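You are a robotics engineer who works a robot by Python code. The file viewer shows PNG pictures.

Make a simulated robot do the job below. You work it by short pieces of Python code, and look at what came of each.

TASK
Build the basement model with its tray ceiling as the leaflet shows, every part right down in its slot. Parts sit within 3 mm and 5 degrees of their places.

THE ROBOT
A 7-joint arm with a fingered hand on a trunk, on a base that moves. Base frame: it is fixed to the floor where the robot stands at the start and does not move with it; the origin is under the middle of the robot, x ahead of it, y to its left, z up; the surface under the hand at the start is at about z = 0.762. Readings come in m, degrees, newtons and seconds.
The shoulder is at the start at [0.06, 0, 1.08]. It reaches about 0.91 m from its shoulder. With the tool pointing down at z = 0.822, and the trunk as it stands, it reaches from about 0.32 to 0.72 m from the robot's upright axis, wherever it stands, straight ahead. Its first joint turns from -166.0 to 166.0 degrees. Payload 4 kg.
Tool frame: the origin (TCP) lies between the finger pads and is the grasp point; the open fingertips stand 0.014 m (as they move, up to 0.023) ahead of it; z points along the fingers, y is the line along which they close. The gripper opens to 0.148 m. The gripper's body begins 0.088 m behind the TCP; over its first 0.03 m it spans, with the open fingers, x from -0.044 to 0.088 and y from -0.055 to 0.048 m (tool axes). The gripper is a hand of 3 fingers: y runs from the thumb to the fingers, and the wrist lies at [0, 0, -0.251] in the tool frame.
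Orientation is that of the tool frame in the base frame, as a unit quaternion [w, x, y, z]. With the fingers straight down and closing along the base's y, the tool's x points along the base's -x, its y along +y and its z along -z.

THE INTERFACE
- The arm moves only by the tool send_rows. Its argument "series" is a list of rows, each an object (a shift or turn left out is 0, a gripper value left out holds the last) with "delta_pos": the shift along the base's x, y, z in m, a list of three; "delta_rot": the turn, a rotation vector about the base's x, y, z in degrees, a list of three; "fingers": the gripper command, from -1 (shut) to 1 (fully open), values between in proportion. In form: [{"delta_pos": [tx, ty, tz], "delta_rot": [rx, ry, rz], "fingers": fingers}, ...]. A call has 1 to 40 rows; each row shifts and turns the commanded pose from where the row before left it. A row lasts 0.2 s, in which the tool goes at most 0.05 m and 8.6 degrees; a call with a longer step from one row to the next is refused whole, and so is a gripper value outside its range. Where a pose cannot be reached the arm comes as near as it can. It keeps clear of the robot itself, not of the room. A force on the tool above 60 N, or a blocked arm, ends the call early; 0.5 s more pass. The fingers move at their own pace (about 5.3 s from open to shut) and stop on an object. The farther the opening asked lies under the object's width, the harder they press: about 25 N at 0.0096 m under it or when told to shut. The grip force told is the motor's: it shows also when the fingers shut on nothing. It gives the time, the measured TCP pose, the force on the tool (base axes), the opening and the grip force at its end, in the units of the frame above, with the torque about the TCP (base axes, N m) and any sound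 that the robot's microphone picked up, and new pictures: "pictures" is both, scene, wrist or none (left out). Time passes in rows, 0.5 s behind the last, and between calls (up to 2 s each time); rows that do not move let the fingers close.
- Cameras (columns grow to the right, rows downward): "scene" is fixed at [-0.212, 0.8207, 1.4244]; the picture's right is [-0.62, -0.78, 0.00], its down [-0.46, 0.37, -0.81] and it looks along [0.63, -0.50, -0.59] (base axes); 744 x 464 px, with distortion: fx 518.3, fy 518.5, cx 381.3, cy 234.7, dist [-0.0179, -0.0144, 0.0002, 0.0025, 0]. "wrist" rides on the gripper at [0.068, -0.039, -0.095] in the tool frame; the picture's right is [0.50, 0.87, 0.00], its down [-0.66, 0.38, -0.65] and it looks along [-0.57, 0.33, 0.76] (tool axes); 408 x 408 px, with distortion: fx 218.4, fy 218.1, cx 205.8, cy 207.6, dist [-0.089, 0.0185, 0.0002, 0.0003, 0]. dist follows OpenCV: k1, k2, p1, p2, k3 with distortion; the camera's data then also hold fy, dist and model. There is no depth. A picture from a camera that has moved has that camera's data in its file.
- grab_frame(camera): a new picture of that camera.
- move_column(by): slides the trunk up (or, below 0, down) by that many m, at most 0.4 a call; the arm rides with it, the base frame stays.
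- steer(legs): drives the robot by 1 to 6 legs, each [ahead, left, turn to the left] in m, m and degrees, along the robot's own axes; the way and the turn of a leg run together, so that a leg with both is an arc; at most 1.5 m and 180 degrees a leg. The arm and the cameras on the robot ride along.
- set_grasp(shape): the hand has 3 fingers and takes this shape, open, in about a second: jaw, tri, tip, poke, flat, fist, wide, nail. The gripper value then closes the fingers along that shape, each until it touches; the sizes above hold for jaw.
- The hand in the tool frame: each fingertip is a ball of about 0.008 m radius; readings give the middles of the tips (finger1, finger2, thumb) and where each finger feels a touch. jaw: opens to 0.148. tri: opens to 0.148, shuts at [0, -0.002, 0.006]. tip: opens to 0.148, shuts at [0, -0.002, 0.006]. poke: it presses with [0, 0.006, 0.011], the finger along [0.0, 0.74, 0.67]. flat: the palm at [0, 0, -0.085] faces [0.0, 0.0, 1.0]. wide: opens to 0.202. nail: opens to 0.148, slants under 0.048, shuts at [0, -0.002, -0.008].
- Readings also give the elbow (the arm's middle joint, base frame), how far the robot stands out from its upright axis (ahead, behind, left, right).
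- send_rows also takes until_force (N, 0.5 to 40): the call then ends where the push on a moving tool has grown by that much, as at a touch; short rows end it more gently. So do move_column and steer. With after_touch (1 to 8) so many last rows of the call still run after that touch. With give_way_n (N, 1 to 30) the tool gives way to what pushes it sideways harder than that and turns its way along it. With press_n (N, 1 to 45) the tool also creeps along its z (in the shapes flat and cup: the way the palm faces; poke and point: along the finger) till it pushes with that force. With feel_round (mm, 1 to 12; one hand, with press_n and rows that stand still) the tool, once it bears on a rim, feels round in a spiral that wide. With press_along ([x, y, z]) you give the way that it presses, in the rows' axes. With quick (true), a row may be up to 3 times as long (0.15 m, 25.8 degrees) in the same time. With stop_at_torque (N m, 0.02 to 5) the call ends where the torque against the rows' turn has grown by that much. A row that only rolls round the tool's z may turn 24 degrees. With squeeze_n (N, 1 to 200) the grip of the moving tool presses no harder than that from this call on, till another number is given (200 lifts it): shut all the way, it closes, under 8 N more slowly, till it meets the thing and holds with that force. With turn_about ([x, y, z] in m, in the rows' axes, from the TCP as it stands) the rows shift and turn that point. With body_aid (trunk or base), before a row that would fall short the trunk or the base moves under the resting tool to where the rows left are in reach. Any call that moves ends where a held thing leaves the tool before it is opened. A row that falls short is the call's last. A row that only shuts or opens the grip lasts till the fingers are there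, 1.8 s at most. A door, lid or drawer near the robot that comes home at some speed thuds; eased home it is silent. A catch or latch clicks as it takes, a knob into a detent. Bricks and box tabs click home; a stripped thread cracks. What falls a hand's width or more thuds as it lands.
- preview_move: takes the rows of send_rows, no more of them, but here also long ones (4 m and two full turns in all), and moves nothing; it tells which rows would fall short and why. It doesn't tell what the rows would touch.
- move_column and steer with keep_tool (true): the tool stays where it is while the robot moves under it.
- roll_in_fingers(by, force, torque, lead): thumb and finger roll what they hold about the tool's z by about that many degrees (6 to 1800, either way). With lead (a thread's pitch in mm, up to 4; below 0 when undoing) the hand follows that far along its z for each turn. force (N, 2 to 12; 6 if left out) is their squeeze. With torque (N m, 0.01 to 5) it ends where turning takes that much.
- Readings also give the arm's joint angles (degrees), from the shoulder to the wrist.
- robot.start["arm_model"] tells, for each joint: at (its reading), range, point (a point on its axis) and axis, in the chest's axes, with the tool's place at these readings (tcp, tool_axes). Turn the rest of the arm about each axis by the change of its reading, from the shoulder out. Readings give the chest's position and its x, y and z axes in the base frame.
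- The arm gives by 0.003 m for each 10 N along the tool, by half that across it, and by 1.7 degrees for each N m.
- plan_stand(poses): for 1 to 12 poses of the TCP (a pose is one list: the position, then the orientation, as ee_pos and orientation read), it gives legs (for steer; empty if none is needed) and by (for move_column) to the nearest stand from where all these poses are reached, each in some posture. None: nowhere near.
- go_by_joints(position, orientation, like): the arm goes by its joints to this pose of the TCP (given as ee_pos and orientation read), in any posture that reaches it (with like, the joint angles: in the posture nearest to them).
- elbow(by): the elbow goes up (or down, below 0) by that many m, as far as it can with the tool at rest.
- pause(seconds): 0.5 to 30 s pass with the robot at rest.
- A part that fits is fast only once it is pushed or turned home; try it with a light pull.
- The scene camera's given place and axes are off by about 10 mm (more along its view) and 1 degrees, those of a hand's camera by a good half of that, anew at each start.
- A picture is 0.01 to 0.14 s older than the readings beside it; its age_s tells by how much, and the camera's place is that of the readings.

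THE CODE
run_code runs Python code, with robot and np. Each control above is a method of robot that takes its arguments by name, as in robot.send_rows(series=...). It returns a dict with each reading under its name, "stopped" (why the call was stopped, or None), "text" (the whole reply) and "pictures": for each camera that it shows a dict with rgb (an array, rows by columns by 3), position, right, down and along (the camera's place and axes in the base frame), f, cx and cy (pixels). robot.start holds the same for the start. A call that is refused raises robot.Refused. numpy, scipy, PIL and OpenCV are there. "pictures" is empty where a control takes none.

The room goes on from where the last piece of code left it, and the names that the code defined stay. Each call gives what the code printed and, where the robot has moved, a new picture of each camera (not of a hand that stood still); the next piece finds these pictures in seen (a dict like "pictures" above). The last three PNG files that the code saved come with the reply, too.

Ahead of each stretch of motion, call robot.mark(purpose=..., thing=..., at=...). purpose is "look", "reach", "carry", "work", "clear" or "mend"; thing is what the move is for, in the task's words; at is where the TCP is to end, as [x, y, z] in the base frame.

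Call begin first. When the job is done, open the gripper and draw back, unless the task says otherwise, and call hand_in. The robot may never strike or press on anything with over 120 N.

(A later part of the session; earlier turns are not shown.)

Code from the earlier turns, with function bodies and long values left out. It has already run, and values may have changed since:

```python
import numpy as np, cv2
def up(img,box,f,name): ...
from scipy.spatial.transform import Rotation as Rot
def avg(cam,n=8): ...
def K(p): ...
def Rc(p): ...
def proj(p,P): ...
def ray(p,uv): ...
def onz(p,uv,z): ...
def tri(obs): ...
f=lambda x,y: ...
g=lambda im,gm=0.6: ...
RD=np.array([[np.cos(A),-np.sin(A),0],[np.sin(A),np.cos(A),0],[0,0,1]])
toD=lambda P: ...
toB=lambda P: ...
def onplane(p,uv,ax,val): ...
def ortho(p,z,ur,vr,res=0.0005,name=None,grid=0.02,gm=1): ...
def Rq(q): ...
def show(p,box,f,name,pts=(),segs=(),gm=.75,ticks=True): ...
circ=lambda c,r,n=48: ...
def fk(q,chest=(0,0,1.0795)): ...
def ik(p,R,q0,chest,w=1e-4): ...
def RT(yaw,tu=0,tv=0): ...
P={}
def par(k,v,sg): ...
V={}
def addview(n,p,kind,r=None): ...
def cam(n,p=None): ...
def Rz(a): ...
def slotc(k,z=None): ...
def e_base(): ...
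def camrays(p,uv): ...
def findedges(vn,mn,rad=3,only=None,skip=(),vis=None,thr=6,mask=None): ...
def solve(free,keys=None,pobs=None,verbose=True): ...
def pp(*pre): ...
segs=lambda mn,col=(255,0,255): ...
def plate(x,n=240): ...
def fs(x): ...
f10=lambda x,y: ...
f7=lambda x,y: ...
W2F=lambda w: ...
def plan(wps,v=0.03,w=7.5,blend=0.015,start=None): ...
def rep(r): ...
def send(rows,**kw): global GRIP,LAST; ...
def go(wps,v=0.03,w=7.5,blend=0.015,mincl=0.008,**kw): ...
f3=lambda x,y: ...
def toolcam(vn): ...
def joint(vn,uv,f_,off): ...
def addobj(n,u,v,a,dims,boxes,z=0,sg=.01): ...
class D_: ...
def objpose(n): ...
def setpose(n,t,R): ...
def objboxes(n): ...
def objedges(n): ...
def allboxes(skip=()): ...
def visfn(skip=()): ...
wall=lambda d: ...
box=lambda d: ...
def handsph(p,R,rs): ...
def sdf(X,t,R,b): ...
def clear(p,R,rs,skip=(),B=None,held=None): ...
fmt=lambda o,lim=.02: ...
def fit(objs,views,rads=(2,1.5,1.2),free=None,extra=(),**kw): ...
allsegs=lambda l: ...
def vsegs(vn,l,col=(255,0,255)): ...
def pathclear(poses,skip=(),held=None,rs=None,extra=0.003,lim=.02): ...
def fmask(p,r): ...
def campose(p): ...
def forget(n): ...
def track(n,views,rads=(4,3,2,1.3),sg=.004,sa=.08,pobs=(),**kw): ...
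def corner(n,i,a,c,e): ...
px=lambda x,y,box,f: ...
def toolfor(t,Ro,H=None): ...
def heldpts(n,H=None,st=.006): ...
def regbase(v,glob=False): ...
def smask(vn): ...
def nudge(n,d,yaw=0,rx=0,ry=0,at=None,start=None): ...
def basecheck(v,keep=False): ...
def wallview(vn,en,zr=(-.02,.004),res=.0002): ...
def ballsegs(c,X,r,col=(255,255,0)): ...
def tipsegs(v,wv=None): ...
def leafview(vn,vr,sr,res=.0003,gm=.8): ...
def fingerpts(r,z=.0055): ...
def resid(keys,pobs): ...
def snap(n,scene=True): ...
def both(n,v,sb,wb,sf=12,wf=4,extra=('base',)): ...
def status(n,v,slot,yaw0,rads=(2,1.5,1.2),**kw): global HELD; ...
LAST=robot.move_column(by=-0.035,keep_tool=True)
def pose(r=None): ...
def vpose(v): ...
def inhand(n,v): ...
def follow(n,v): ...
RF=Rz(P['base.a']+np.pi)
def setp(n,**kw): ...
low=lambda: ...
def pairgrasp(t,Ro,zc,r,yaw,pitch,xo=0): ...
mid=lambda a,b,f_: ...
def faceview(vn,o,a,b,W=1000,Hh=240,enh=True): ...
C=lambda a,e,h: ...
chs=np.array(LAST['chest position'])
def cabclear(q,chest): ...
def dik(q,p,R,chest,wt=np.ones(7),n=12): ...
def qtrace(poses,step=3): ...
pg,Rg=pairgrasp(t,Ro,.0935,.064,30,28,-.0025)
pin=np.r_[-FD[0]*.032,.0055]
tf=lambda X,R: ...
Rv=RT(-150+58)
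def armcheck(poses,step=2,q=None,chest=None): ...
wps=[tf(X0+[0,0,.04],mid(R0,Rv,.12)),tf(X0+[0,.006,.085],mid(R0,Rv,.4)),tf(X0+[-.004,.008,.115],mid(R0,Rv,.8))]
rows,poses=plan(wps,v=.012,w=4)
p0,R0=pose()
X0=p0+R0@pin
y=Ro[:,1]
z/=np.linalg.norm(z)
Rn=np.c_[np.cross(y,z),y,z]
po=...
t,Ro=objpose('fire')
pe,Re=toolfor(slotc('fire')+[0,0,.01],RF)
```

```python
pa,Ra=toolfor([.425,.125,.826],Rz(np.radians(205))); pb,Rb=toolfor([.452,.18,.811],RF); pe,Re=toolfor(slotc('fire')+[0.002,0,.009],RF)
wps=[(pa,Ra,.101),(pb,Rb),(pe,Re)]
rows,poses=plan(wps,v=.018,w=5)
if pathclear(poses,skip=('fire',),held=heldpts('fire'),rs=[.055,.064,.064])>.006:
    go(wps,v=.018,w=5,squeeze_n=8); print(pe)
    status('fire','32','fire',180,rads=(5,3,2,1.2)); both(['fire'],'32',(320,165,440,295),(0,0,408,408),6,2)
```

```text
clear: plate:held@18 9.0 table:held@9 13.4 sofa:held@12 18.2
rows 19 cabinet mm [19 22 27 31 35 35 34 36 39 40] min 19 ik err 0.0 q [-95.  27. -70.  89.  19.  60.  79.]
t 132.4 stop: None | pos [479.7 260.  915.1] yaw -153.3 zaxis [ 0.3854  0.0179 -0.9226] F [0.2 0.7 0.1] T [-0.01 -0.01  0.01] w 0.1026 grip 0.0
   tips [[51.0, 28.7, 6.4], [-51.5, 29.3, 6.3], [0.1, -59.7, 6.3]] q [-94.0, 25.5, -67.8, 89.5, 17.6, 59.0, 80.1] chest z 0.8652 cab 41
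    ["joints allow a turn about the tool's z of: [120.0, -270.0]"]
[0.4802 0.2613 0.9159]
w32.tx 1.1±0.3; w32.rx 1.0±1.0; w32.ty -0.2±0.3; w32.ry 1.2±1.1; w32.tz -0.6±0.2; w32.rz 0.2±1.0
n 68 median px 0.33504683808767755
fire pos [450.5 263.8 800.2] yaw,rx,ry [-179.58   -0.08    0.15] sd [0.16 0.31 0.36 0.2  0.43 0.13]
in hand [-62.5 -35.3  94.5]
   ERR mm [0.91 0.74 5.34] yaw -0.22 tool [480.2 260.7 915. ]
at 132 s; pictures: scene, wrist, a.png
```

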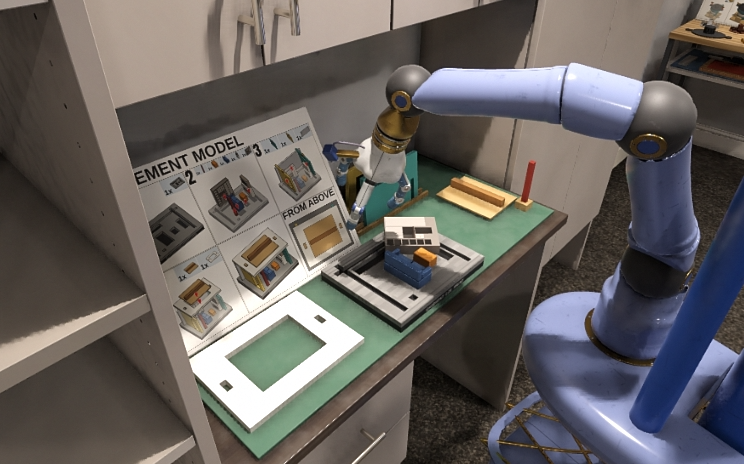

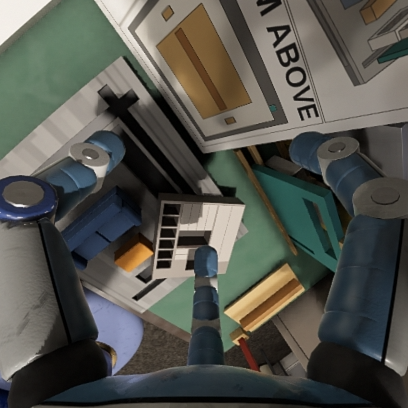

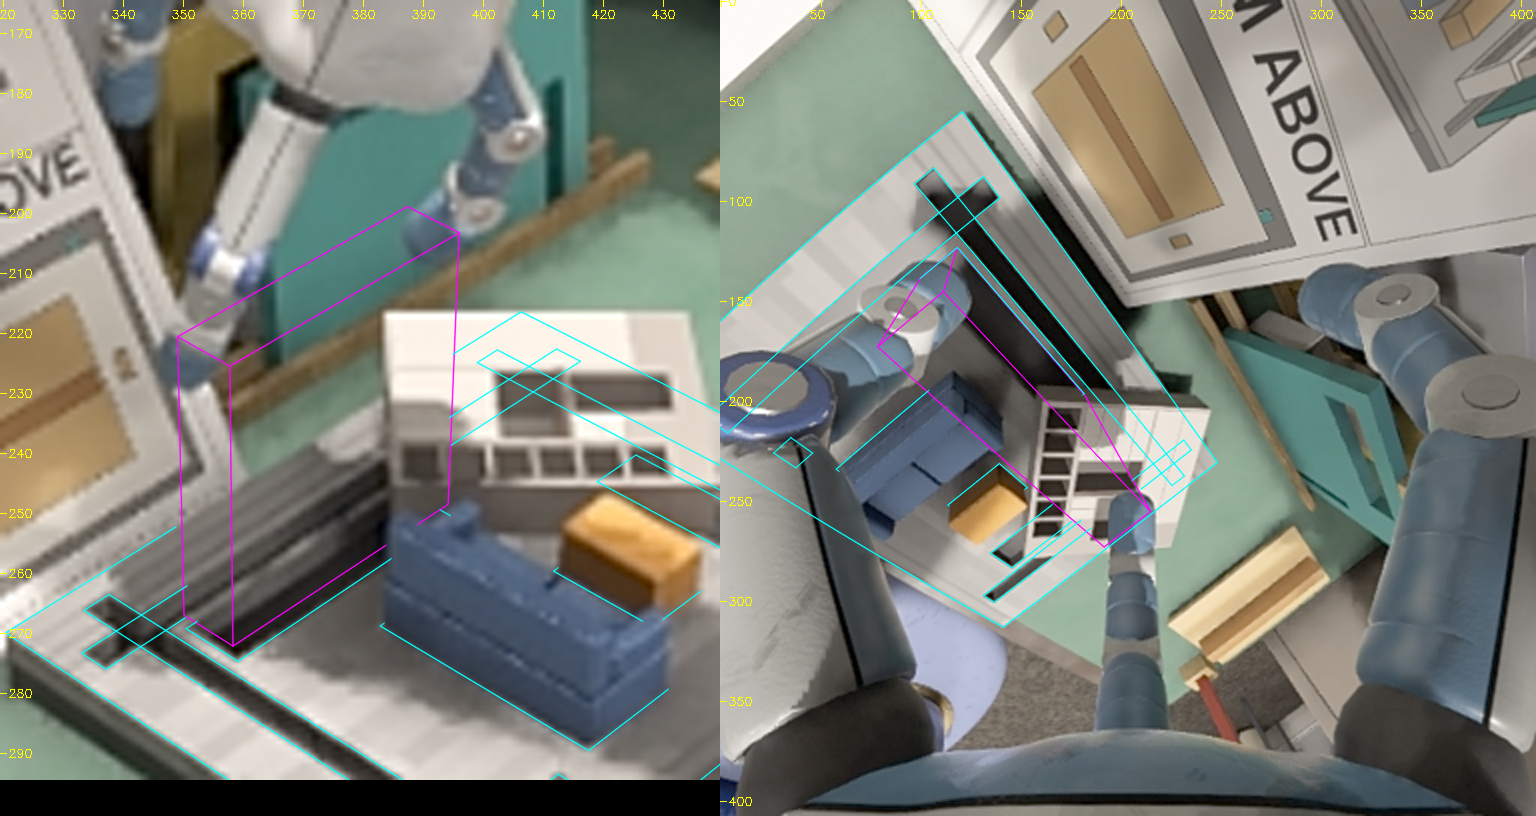

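```python
basecheck('s32')
zf=P['base.z']+.0216; c=cam('w32'); Q=onplane(c,[px(x-720,y_,(0,0),2) for x,y_ in ((1038,386),(1210,395),(1025,556),(1170,546))],2,zf); print(Q)
z=(Q[0]+Q[1]-Q[2]-Q[3]); z/=np.linalg.norm(z); x=np.array([0,0,1.]); Rn=np.c_[x,np.cross(z,x),z]
setpose('fire',Q.mean(0)-z*.05275-x*.0108,Rn); regbase('w32'); track('fire',['s32','w32'],(3,2,1.2))
both(['fire','sofa','table'],'32',(370,200,460,295),(100,170,260,300),8,5)
t,Ro=objpose('fire'); print(Ro)
for pitch in (-100,-110,-120):
    pg,Rg=pairgrasp(t,Ro,.0915,.064,30,pitch,0.002); print(pitch,pg,Rg[:,2],fmt(clear(pg,Rg,.075)))
```

```text
base shift mm,mm,mrad [ 0.23 -0.03 -0.44]
[[0.4482 0.2424 0.8165]
 [0.5192 0.1722 0.8165]
 [0.3708 0.1609 0.8165]
 [0.4401 0.0896 0.8165]]
w32.tx 1.1±0.3; w32.rx 1.2±1.0; w32.ty -0.3±0.3; w32.ry 1.1±1.1; w32.tz -0.6±0.2; w32.rz 0.2±1.0
n 130 median px 0.1685397488017208
fire pos [405.1 125.1 806. ] yaw,rx,ry [-135.27   -0.07  -90.27] sd [0.18 0.21 0.28 0.25 0.32 0.24]
[[ 0.0038  0.7032  0.711 ]
 [ 0.0027 -0.711   0.7032]
 [ 1.     -0.0008 -0.0046]]
-100 [0.4919 0.211  0.8184] [ 0.1197  0.1194 -0.9856] leaf:f1 -9.7 sofa:th -6.1 plate:th 2.9 fire:th 4.8
-110 [0.4902 0.2093 0.8236] [ 0.2396  0.2379 -0.9413] sofa:th -6.4 leaf:f1 -1.0 plate:th 2.0 fire:f2 4.7 table:th 19.5
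-120 [0.488  0.2071 0.8283] [ 0.3522  0.3492 -0.8683] sofa:th -6.5 plate:th 1.1 fire:f2 4.6 leaf:f1 12.3 table:th 15.7
at 132 s; pictures: a.png
```

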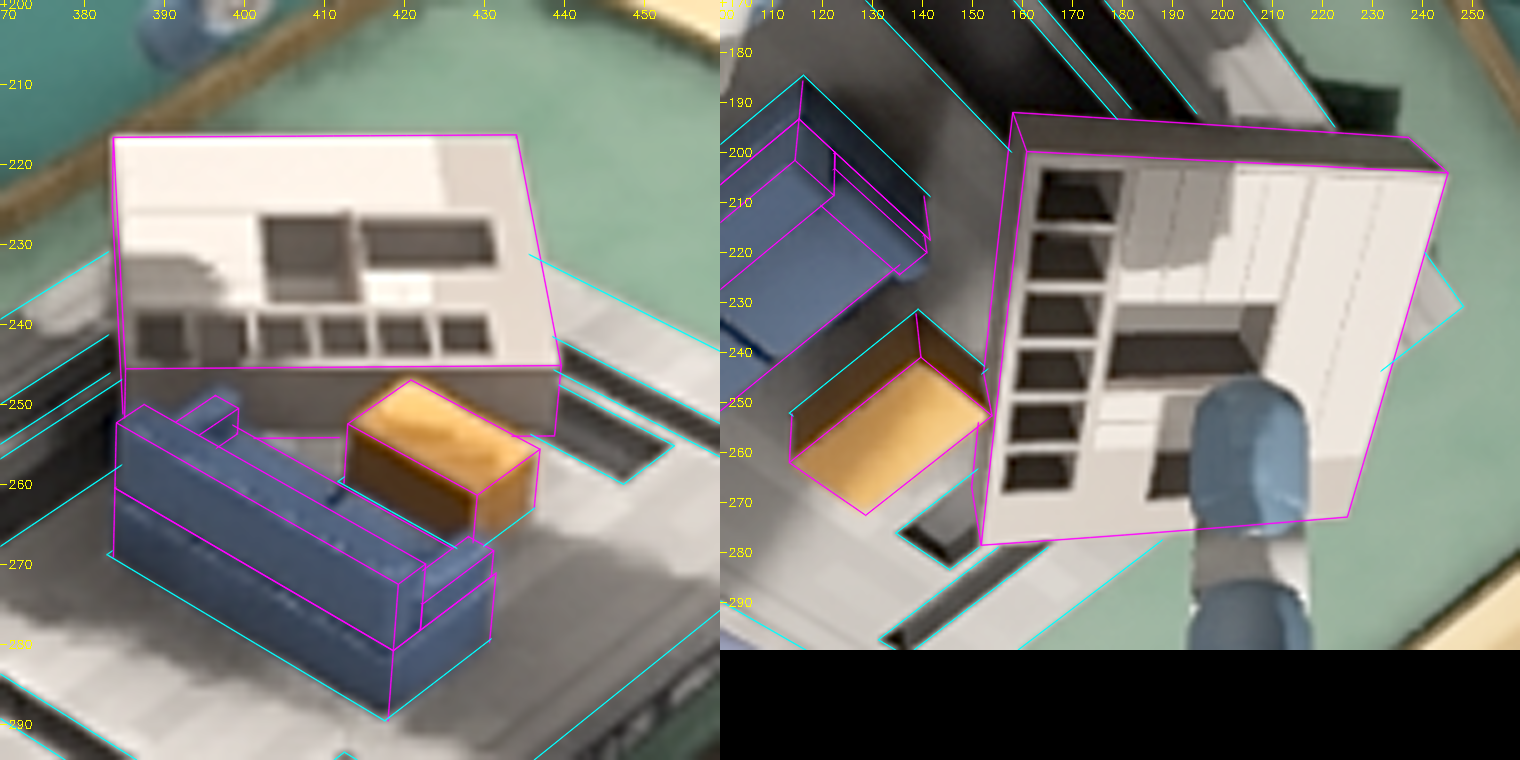

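```python
for pitch in (-112,-116,-120):
  for zc in (.094,.096):
    pg,Rg=pairgrasp(t,Ro,zc,.064,30,pitch,0.0025); pg=pg+Ro[:,1]*.0015; print(pitch,zc,fmt(clear(pg,Rg,.072)))
```

```text
-112 0.094 sofa:th -2.6 leaf:f1 0.5 fire:th 1.4 plate:th 2.8
-112 0.096 sofa:th -2.5 leaf:f1 -0.7 fire:th 1.4 plate:th 2.8
-116 0.094 sofa:th -2.9 fire:th 1.4 plate:th 2.5 leaf:f1 5.6
-116 0.096 sofa:th -2.5 fire:th 1.4 plate:th 2.5 leaf:f1 4.4
-120 0.094 sofa:th -3.1 fire:th 1.3 plate:th 2.3 leaf:f1 10.9 table:th 19.2
-120 0.096 sofa:th -2.6 fire:th 1.3 plate:th 2.3 leaf:f1 9.7
at 132 s; pictures: none, as the robot has not moved
```

```python
pg,Rg=pairgrasp(t,Ro,.096,.064,30,-117,0.0025); pg=pg+Ro[:,1]*.0015
X,r_,lab=handsph(pg,Rg,.072)
for n,tt,RR,b in [b for b in allboxes() if b[0]=='sofa']:
    d=sdf(X,tt,RR,b)-r_; i=d.argmin(); print(d[i],X[i],r_[i],[tt+RR@b[0::2],tt+RR@b[1::2]])
print(X[-18:][::3],X[-1])
for pitch in (75,68,60):
    pg,Rg=pairgrasp(t,Ro,.093,.064,210,-pitch,0.0015); q,e=ik(toB(pg),RD@Rg,np.array([-38,30,0,66,0,84,-90.]),chs); print(pitch,pg,Rg[:,2],fmt(clear(pg,Rg,.074)),np.round(q),e,cabclear(q,chs))
```

```text
-0.002290408035785488 [0.424  0.2298 0.8165] 0.00975 [array([0.3331, 0.268 , 0.7851]), array([0.4171, 0.2321, 0.815 ])]
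0.02021856190174548 [0.426  0.2316 0.8114] 0.009375 [array([0.3331, 0.268 , 0.815 ]), array([0.4167, 0.2595, 0.8343])]
-0.002494712745959077 [0.422  0.2281 0.8216] 0.010125 [array([0.4094, 0.2594, 0.815 ]), array([0.417 , 0.2338, 0.8226])]
0.06835730297251012 [0.4174 0.2218 0.8384] 0.0106 [array([0.3332, 0.2585, 0.815 ]), array([0.3408, 0.2329, 0.8226])]
[[0.4318 0.192  0.8999]
 [0.4226 0.2035 0.8779]
 [0.4134 0.2151 0.8559]
 [0.416  0.2196 0.8443]
 [0.42   0.2263 0.8267]
 [0.424  0.2298 0.8165]] [0.428  0.2334 0.8063]
75 [0.4503 0.1698 0.8208] [-0.1877 -0.1846 -0.9647] plate:f2 2.0 sofa:f2 3.6 fire:th 4.1 [ -33.   30.    0.   80.   -5.   85. -138.] 5.060102797686096e-08 0.07342342530002025
68 [0.4516 0.1711 0.8243] [-0.2699 -0.2659 -0.9254] plate:f2 1.4 sofa:f2 3.4 fire:f2 4.1 [ -34.   36.    0.   72.   -7.   94. -137.] 4.528708698792628e-08 0.07779545202367877
60 [0.4535 0.173  0.828 ] [-0.3588 -0.3539 -0.8637] plate:f2 0.8 sofa:f2 3.2 fire:f2 4.0 teal:th 17.0 [ -35.   43.    0.   61.   -9.  105. -137.] 7.164453164322428e-08 0.08975842221440146
at 132 s; pictures: none, as the robot has not moved
```

```python
for pitch in (68,64,60):
    pg,Rg=pairgrasp(t,Ro,.092,.064,-30,-pitch,0.002); print(pitch,pg,Rg[:,2],fmt(clear(pg,Rg,.074)),'| shut',fmt(clear(pg,Rg,[.074,.008,.074]),.004))
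pg,Rg=pairgrasp(t,Ro,.092,.064,-30,-62,0.002); p0,R0=pose()
wps=[((.45,.20,.90),mid(R0,Rg,.5),.132),(pg+[0,0,.038],Rg,.132)]
rows,poses=plan(wps+[(pg,Rg)],v=.02,w=5); pathclear(poses,extra=0); qtrace(poses); print(robot.preview_move(series=rows)['text'])
```

```text
68 [0.4509 0.1704 0.8248] [-0.2699 -0.2659 -0.9254] plate:th 1.9 sofa:th 2.7 fire:th 4.1 leaf:cam 19.5 | shut fire:f2 -2.8 plate:th 1.9 sofa:th 2.7
64 [0.4518 0.1713 0.8267] [-0.3151 -0.3107 -0.8967] plate:th 1.6 sofa:th 2.6 fire:f1 4.1 leaf:cam 13.0 | shut fire:f2 -0.3 plate:th 1.6 sofa:th 2.6
60 [0.4528 0.1723 0.8285] [-0.3588 -0.3539 -0.8637] plate:th 1.3 sofa:th 2.5 fire:th 4.1 leaf:cam 6.6 teal:f1 17.7 | shut plate:th 1.3 fire:f2 2.2 sofa:th 2.5
clear: plate:th@13 1.4 sofa:th@12 2.5 fire:th@13 4.1 leaf:cam@13 9.8 teal:f1@13 19.0
2 [-88.  29. -66.  85.  18.  71.  80.] 0.0 elbow [0.09 0.16 1.15] wrist [0.41 0.25 1.15] cab 29
5 [-79.  34. -64.  78.  19.  86.  79.] 0.0 elbow [0.13 0.18 1.14] wrist [0.44 0.25 1.15] cab 31
8 [-68.  43. -60.  68.  21. 100.  78.] 0.0 elbow [0.18 0.19 1.1 ] wrist [0.5  0.25 1.12] cab 57
11 [-62.  50. -57.  62.  22. 108.  79.] 0.0 elbow [0.22 0.2  1.07] wrist [0.54 0.26 1.07] cab 97
13 [-62.  51. -57.  65.  23. 105.  79.] 0.0 elbow [0.22 0.2  1.06] wrist [0.54 0.26 1.05] cab 112
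every row is in reach
fingertips at the last pose, as now bent (base frame): [[0.478, 0.221, 0.809], [0.39, 0.19, 0.851], [0.397, 0.282, 0.809]]
at 132 s; pictures: scene, wrist
```

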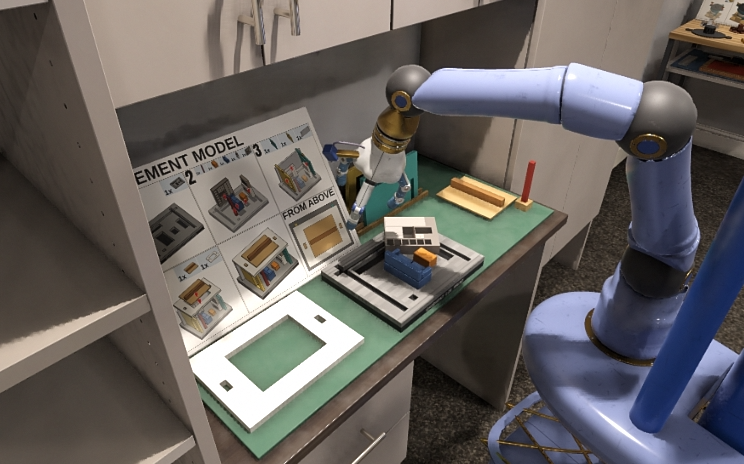

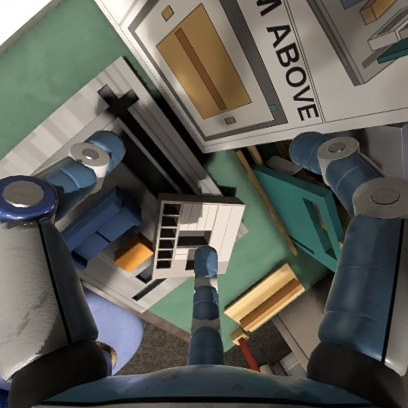

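```python
robot.mark(purpose='mend',thing='fireplace',at=toB(pg).tolist())
go(wps,v=.02,w=5); snap('w33'); regbase('w33'); track('fire',['s32','w32','w33'],(2,1.5,1.2))
t,Ro=objpose('fire'); pg,Rg=pairgrasp(t,Ro,.092,.064,-30,-62,0.002)
rows,poses=plan([(pg,Rg)],v=.01)
if pathclear(poses,rs=.074)>.0008:
    go([(pg,Rg)],v=.01,until_force=4); print(pg,pose()[0]); snap('w34'); regbase('w34')
    p0,R0=pose(); print([np.round((p0+R0@np.array(x)-t)@Ro*1000,1) for x in LAST['fingertips']])
    both(['fire'],'34',(350,170,470,295),(0,0,408,408),6,2)
```

```text
rows 12 cabinet mm [38 28 27 37 57 80] min 27 ik err 0.0 q [-61.  50. -57.  59.  22. 110.  79.]
t 135.2 stop: None | pos [451.2 171.7 864.9] yaw -162.2 zaxis [-0.3376 -0.3365 -0.8791] F [-0.2  0.5  0.2] T [-0.04 -0.05 -0.02] w 0.1303 grip 0.1
   tips [[63.3, 36.1, 6.0], [-64.4, 37.2, 6.4], [0.5, -73.7, 6.5]] q [-60.8, 49.6, -56.4, 59.2, 21.3, 110.4, 79.4] chest z 0.8652 cab 86
    ["joints allow a turn about the tool's z of: [100.0, -280.0]"]
w33.tx 0.0±0.2; w33.rx 0.6±1.0; w33.ty -0.3±0.2; w33.ry -2.0±1.1; w33.tz -1.0±0.2; w33.rz -0.1±1.0
n 179 median px 0.12560443374566152
fire pos [404.9 124.9 805.8] yaw,rx,ry [-135.09   -0.33  -90.3 ] sd [0.13 0.15 0.16 0.18 0.26 0.13]
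clear: plate:th@5 1.3 sofa:th@3 2.3 fire:f1@5 4.1 leaf:cam@5 9.6 teal:f1@5 19.0
rows 6 cabinet mm [ 88  98 109] min 89 ik err 0.0 q [-62.  51. -56.  65.  22. 105.  79.]
t 137.3 stop: None | pos [451.3 170.5 828. ] yaw -162.2 zaxis [-0.3376 -0.3365 -0.8791] F [-0.8 -0.8  0.7] T [-0.02 -0.01  0.  ] w 0.1303 grip 0.1
   tips [[63.3, 36.1, 6.0], [-64.4, 37.2, 6.4], [0.5, -73.7, 6.5]] q [-62.6, 51.5, -56.9, 64.6, 22.9, 104.9, 78.8] chest z 0.8655 cab 112
    ["joints allow a turn about the tool's z of: [110.0, -280.0]"]
[0.4522 0.1716 0.8273] [0.4525 0.1714 0.8283]
w34.tx 0.2±0.2; w34.rx -0.1±0.9; w34.ty -0.4±0.2; w34.ry -0.4±1.1; w34.tz -0.3±0.1; w34.rz -0.4±1.0
[array([ 0.5, 63.3, 96.1]), array([52.3,  0.4, -2.3]), array([ -0.7, -63.2,  96. ])]
at 137 s; pictures: scene, wrist, a.png
```

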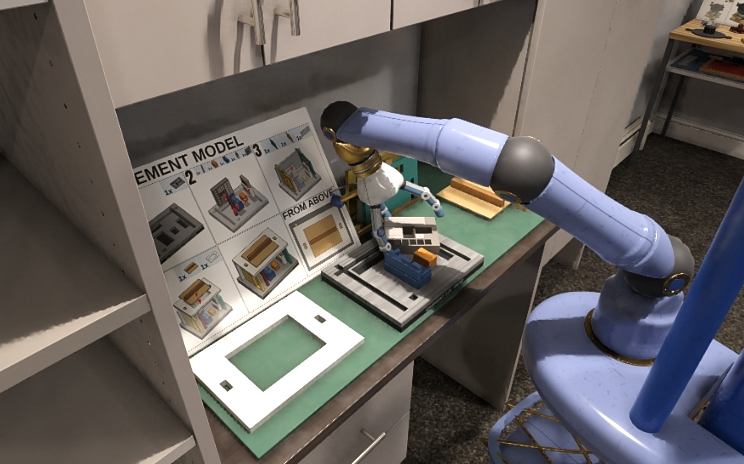

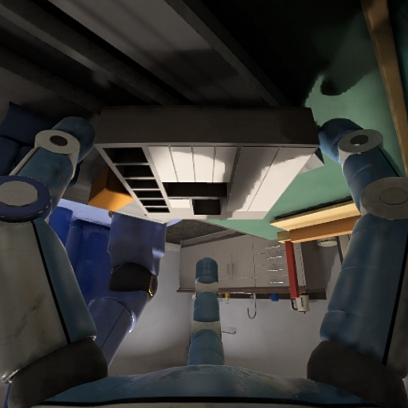

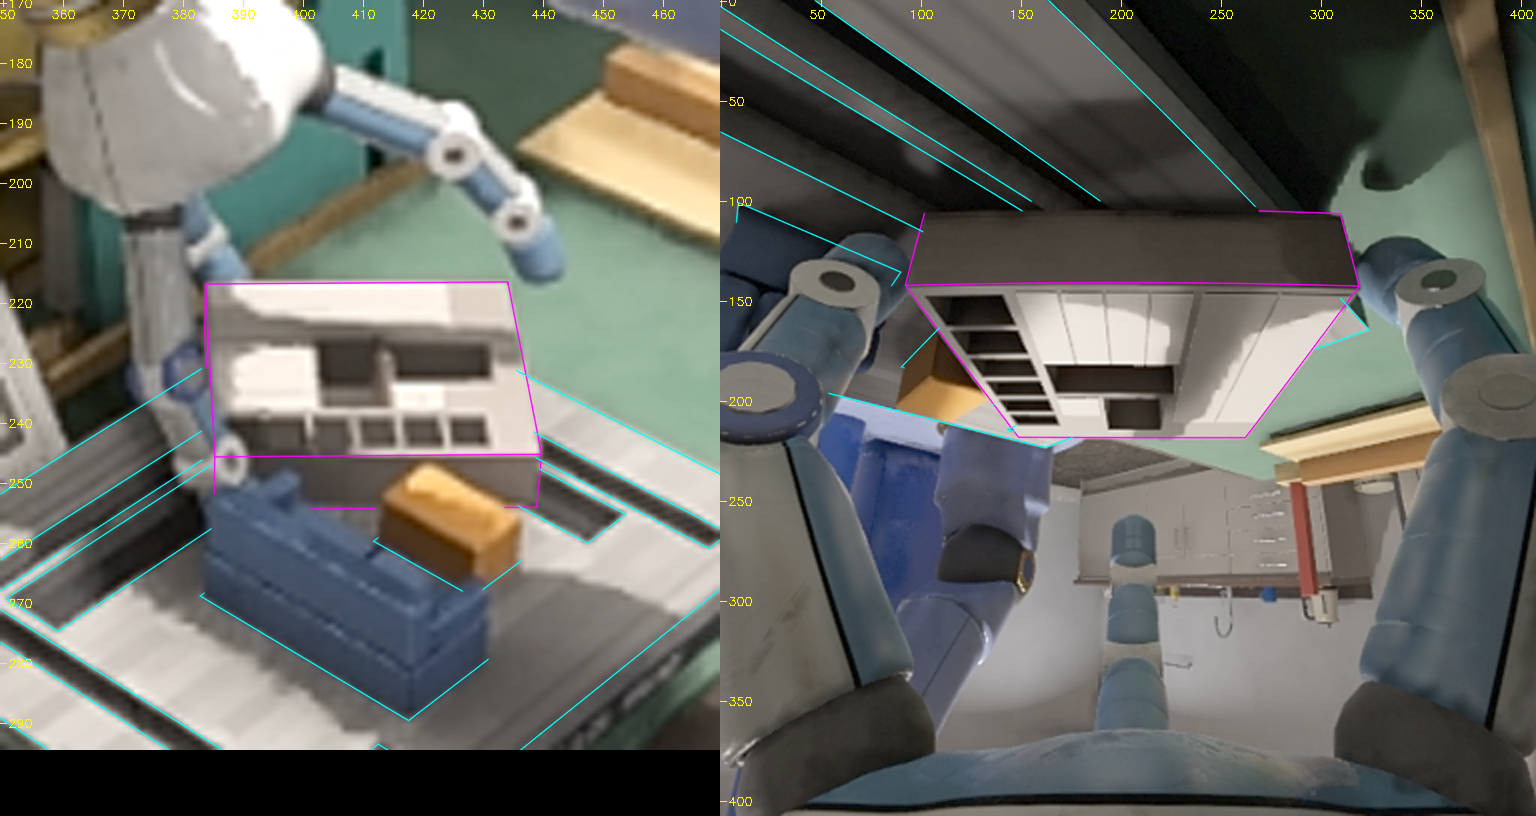

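```python
send([{'fingers':-1},{},{}],squeeze_n=8)
def tipsin(n):
    p0,R0=pose(); t,Ro=objpose(n); print('tips in part',[np.round((p0+R0@np.array(x)-t)@Ro*1000,1).tolist() for x in LAST['fingertips']])
tipsin('fire')
LAST=robot.pause(seconds=1.5); rep(LAST)
snap('w35'); regbase('w35'); track('fire',['s35','w35'],(3,2,1.2)); HELD=inhand('fire','w35'); tipsin('fire'); both(['fire'],'35',(350,170,470,295),(0,0,408,408),5,2)
```

```text
t 143.3 stop: None | pos [451.3 171.1 828.5] yaw -162.5 zaxis [-0.3386 -0.3319 -0.8804] F [ 0.6 -0.1  1.5] T [-0.15  0.06  0.04] w 0.0764 grip 7.9
   tips [[55.9, 34.8, 5.8], [0.9, 0.4, 2.3], [-0.3, -59.9, 4.9]] q [-62.4, 51.5, -56.8, 64.3, 23.1, 105.2, 79.1] chest z 0.8655 cab 111
    ['mean force: [0.15, -0.17, 0.15]', 'touch: [[0.0529, 0.0309, 0.0059], [0.0014, -0.0033, 0.0097], [0.0028, -0.0549, 0.0034]]', "joints allow a turn about the tool's z of: [110.0, -280.0]"]
tips in part [[4.1, 58.2, 90.7], [21.4, 0.7, 65.9], [5.3, -51.9, 90.6]]
t 144.8 stop: None | pos [451.1 171.1 828.5] yaw -162.7 zaxis [-0.341  -0.3276 -0.8811] F [-0.6 -0.3  1.9] T [-0.11  0.06 -0.03] w 0.0764 grip 7.8
   tips [[55.9, 34.8, 5.8], [0.9, 0.4, 2.3], [-0.3, -59.9, 4.9]] q [-62.3, 51.4, -56.8, 64.4, 23.3, 105.2, 79.2] chest z 0.8654 cab 111
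    ['mean force: [-0.34, 0.5, 1.72]', 'touch: [[0.0536, 0.0309, 0.0059], [0.0031, -0.0029, 0.0113], [0.0033, -0.0552, 0.0042]]']
w35.tx 0.4±0.2; w35.rx -0.2±1.0; w35.ty -0.9±0.2; w35.ry 0.2±1.3; w35.tz -0.1±0.2; w35.rz 1.4±1.2
n 100 median px 0.17889201932420568
fire pos [405.  121.9 806.1] yaw,rx,ry [-135.27   -0.4   -90.05] sd [0.24 0.24 0.2  0.26 0.33 0.15]
in hand [-41.2  27.9  52.5]
tips in part [[2.9, 54.7, 93.1], [20.4, -2.6, 68.0], [4.4, -55.4, 92.5]]
at 145 s; pictures: scene, wrist, a.png
```

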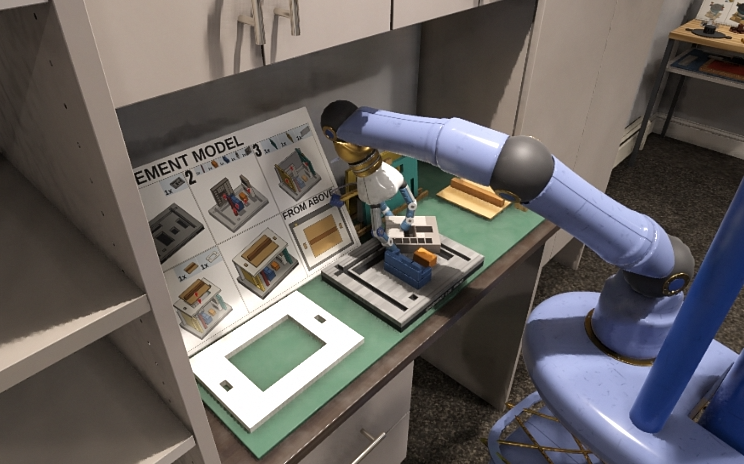

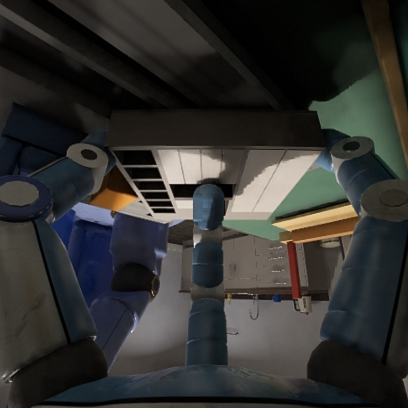

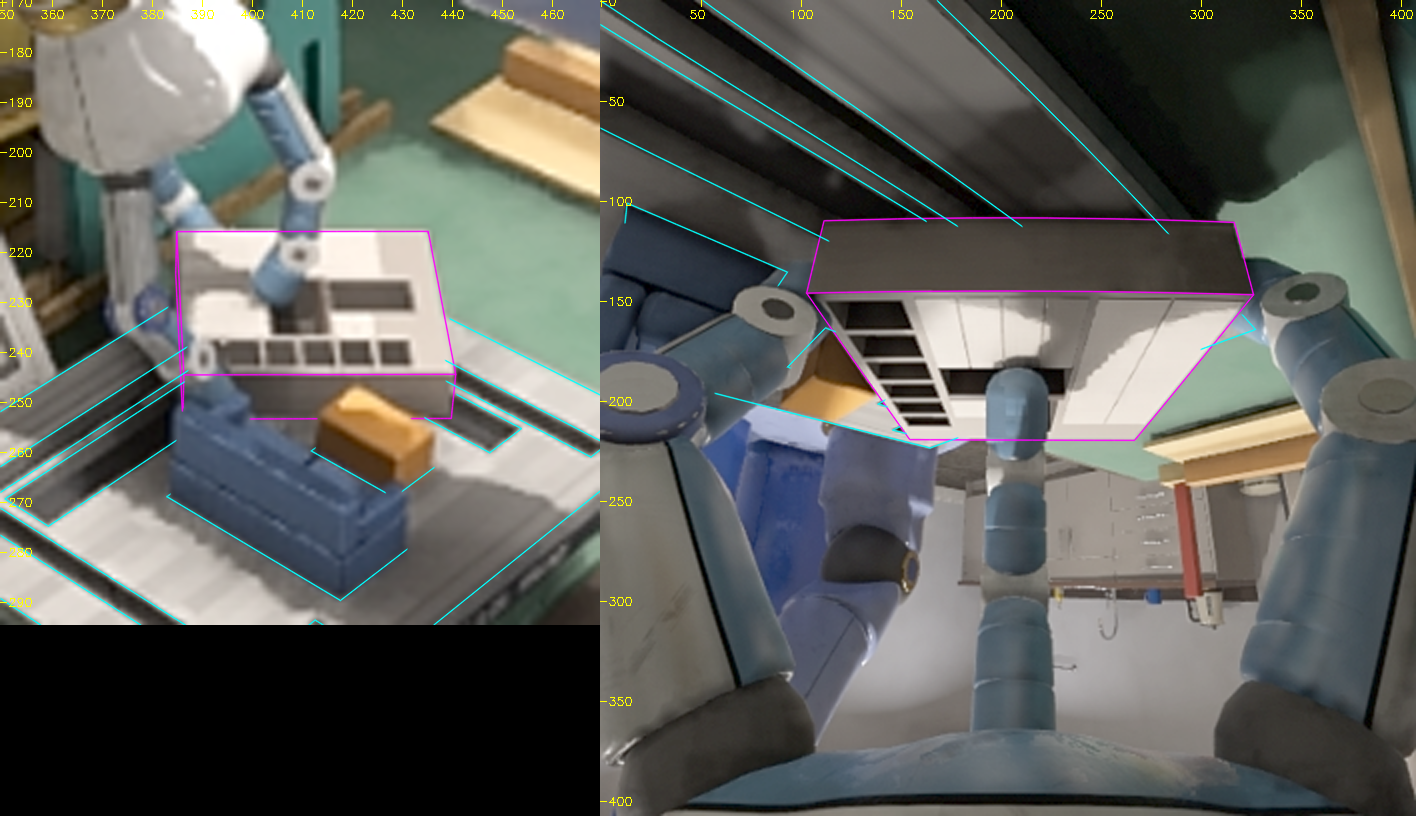

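```python
p0,R0=pose(); pin=(np.array(LAST['fingertips'][0])+LAST['fingertips'][2])/2; X0=p0+R0@pin; t,Ro=objpose('fire')
Rv=RT(-165); hd=np.array([.711,.703,0])
wps=[tf(X0-hd*.012+[0,0,.048],mid(R0,Rv,.35)),tf(X0-hd*.04+[0,0,.08],mid(R0,Rv,.7)),tf(X0-hd*.065+[0,0,.09],Rv)]
rows,poses=plan(wps,v=.012,w=4); pathclear(poses[1:],skip=('fire',),held=heldpts('fire'),rs=[.065,.008,.06])
go(wps,v=.012,w=4); snap('w36'); follow('fire','w36'); regbase('w36'); both(['fire'],'36',(360,140,480,275),(0,0,408,408),5,2)
```

```text
clear: table:held@0 2.4 plate:held@0 2.6 sofa:th@0 6.8 leaf:cam@0 13.7
rows 12 cabinet mm [106  83  59  40  27  24] min 25 ik err 0.0 q [-89.  14. -73.  98.  14.  78.  80.]
t 147.6 stop: None | pos [400.6 121.2 903.2] yaw -165.0 zaxis [ 0.0042 -0.0037 -1.    ] F [ 0.5 -0.9  0. ] T [-0.01  0.04  0.02] w 0.0764 grip 7.7
   tips [[55.7, 35.8, 6.7], [3.9, -1.9, 0.5], [-0.4, -59.5, 5.3]] q [-89.7, 14.4, -73.8, 98.4, 13.9, 77.6, 80.4] chest z 0.8648 cab 26
    ['touch: [[0.0527, 0.0312, 0.0064], -, [0.0024, -0.0556, 0.0036]]', "joints allow a turn about the tool's z of: [130.0, -260.0]"]
w36.tx -0.1±0.3; w36.rx 1.8±1.2; w36.ty -0.4±0.2; w36.ry -0.1±1.1; w36.tz -1.1±0.2; w36.rz -1.5±0.9
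at 148 s; pictures: scene, wrist, a.png
```

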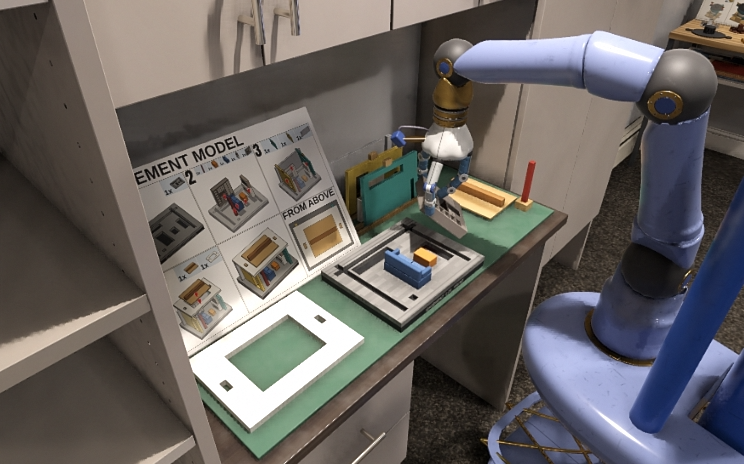

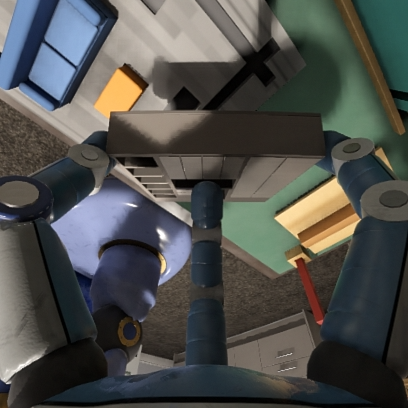

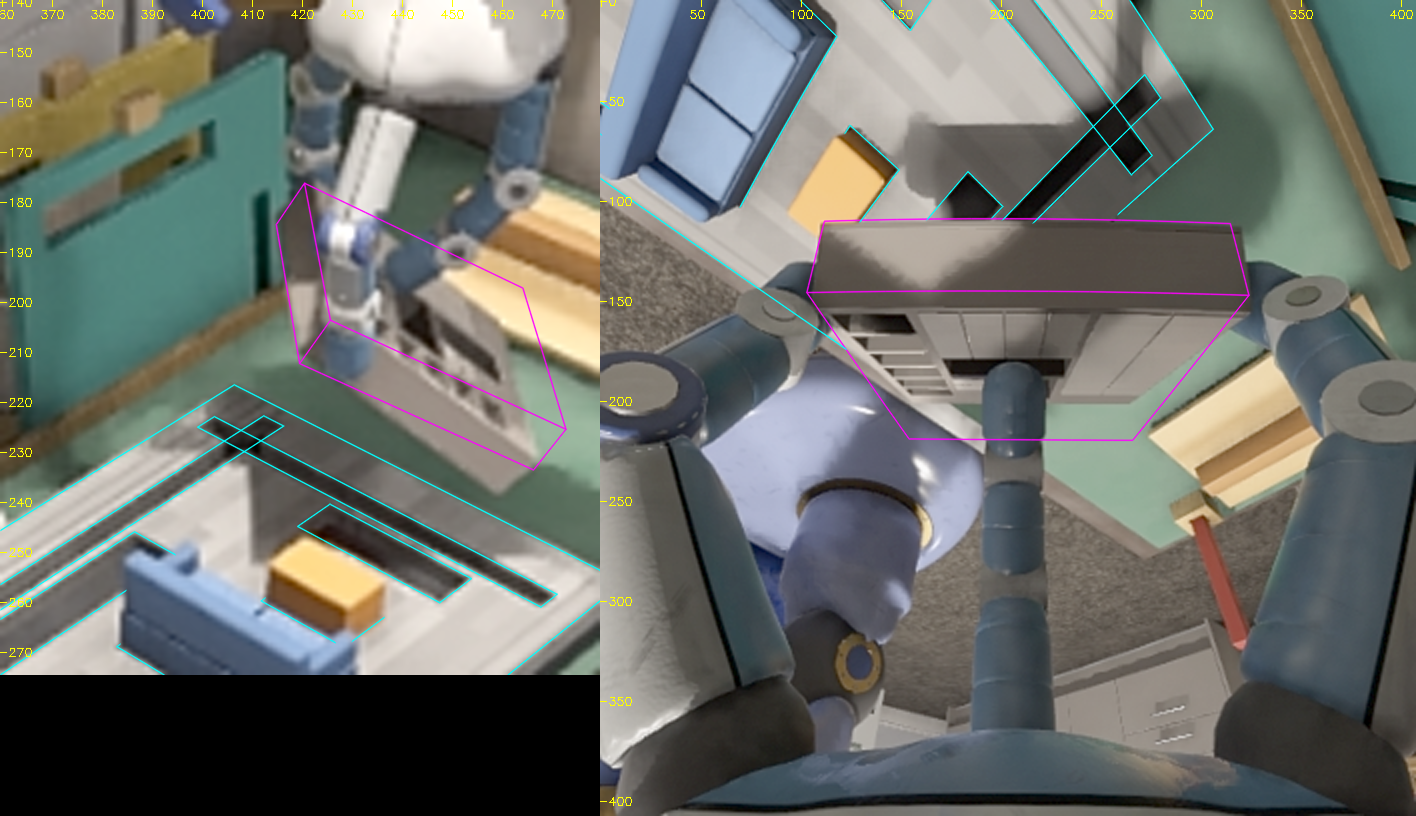

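```python
def pivot_track(n,v,pinf,angs):
    "try swings about the pinch line, keep the best edge fit"
    follow(n,'w'+v); t,Ro=objpose(n); p,R=vpose('w'+v); tp_=np.array(V['w'+v]['r']['fingertips']); X0=p+R@tp_[list(pinf)].mean(0); best=None
    for a in angs:
        dR=Rot.from_rotvec(Ro[:,1]*np.radians(a)).as_matrix(); setpose(n,X0+dR@(t-X0),dR@Ro); sc_=0
        for vn in ('s'+v,'w'+v):
            findedges(vn,n,1.5,vis=visfn(),thr=12); r=resid([(vn,n)],[]); sc_+=(abs(r)<2).sum()
        if best is None or sc_>best[0]: best=(sc_,a,objpose(n))
    print('swing',best[:2]); setpose(n,*best[2]); track(n,['s'+v,'w'+v],(3,2,1.2))
send([{}]*6,squeeze_n=5.5); snap('w37'); regbase('w37'); pivot_track('fire','37',(0,2),range(10,66,2)); HELD=inhand('fire','w37'); tipsin('fire')
both(['fire'],'37',(360,140,480,275),(0,0,408,408),5,2)
```

```text
t 148.8 stop: None | pos [400.7 121.6 903.3] yaw -165.0 zaxis [ 0.0024 -0.0059 -1.    ] F [ 0.2  0.2 -1.1] T [-0.03  0.01 -0.02] w 0.077 grip 5.3
   tips [[57.2, 36.8, 6.6], [1.1, -0.6, 1.0], [-0.3, -59.0, 5.8]] q [-89.5, 14.5, -73.7, 98.3, 13.9, 77.7, 80.4] chest z 0.8648 cab 26
    ['mean force: [0.13, 0.06, -0.68]', 'touch: [[0.0544, 0.033, 0.0059], -, [0.0029, -0.0533, 0.0038]]', "joints allow a turn about the tool's z of: [130.0, -260.0]"]
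w37.tx -0.0±0.3; w37.rx 0.9±1.2; w37.ty 0.1±0.2; w37.ry -0.1±1.1; w37.tz -0.9±0.2; w37.rz -1.1±0.9
swing (np.int64(70), 12)
n 103 median px 0.1437113009840519
fire pos [378.5  90.9 836.4] yaw,rx,ry [-135.22    0.45  -49.57] sd [0.26 0.25 0.19 0.16 0.23 0.13]
in hand [-30.9  23.5  67.5]
tips in part [[0.8, 55.5, 92.6], [24.7, -4.9, 73.5], [2.9, -56.2, 91.6]]
at 149 s; pictures: scene, wrist, a.png
```

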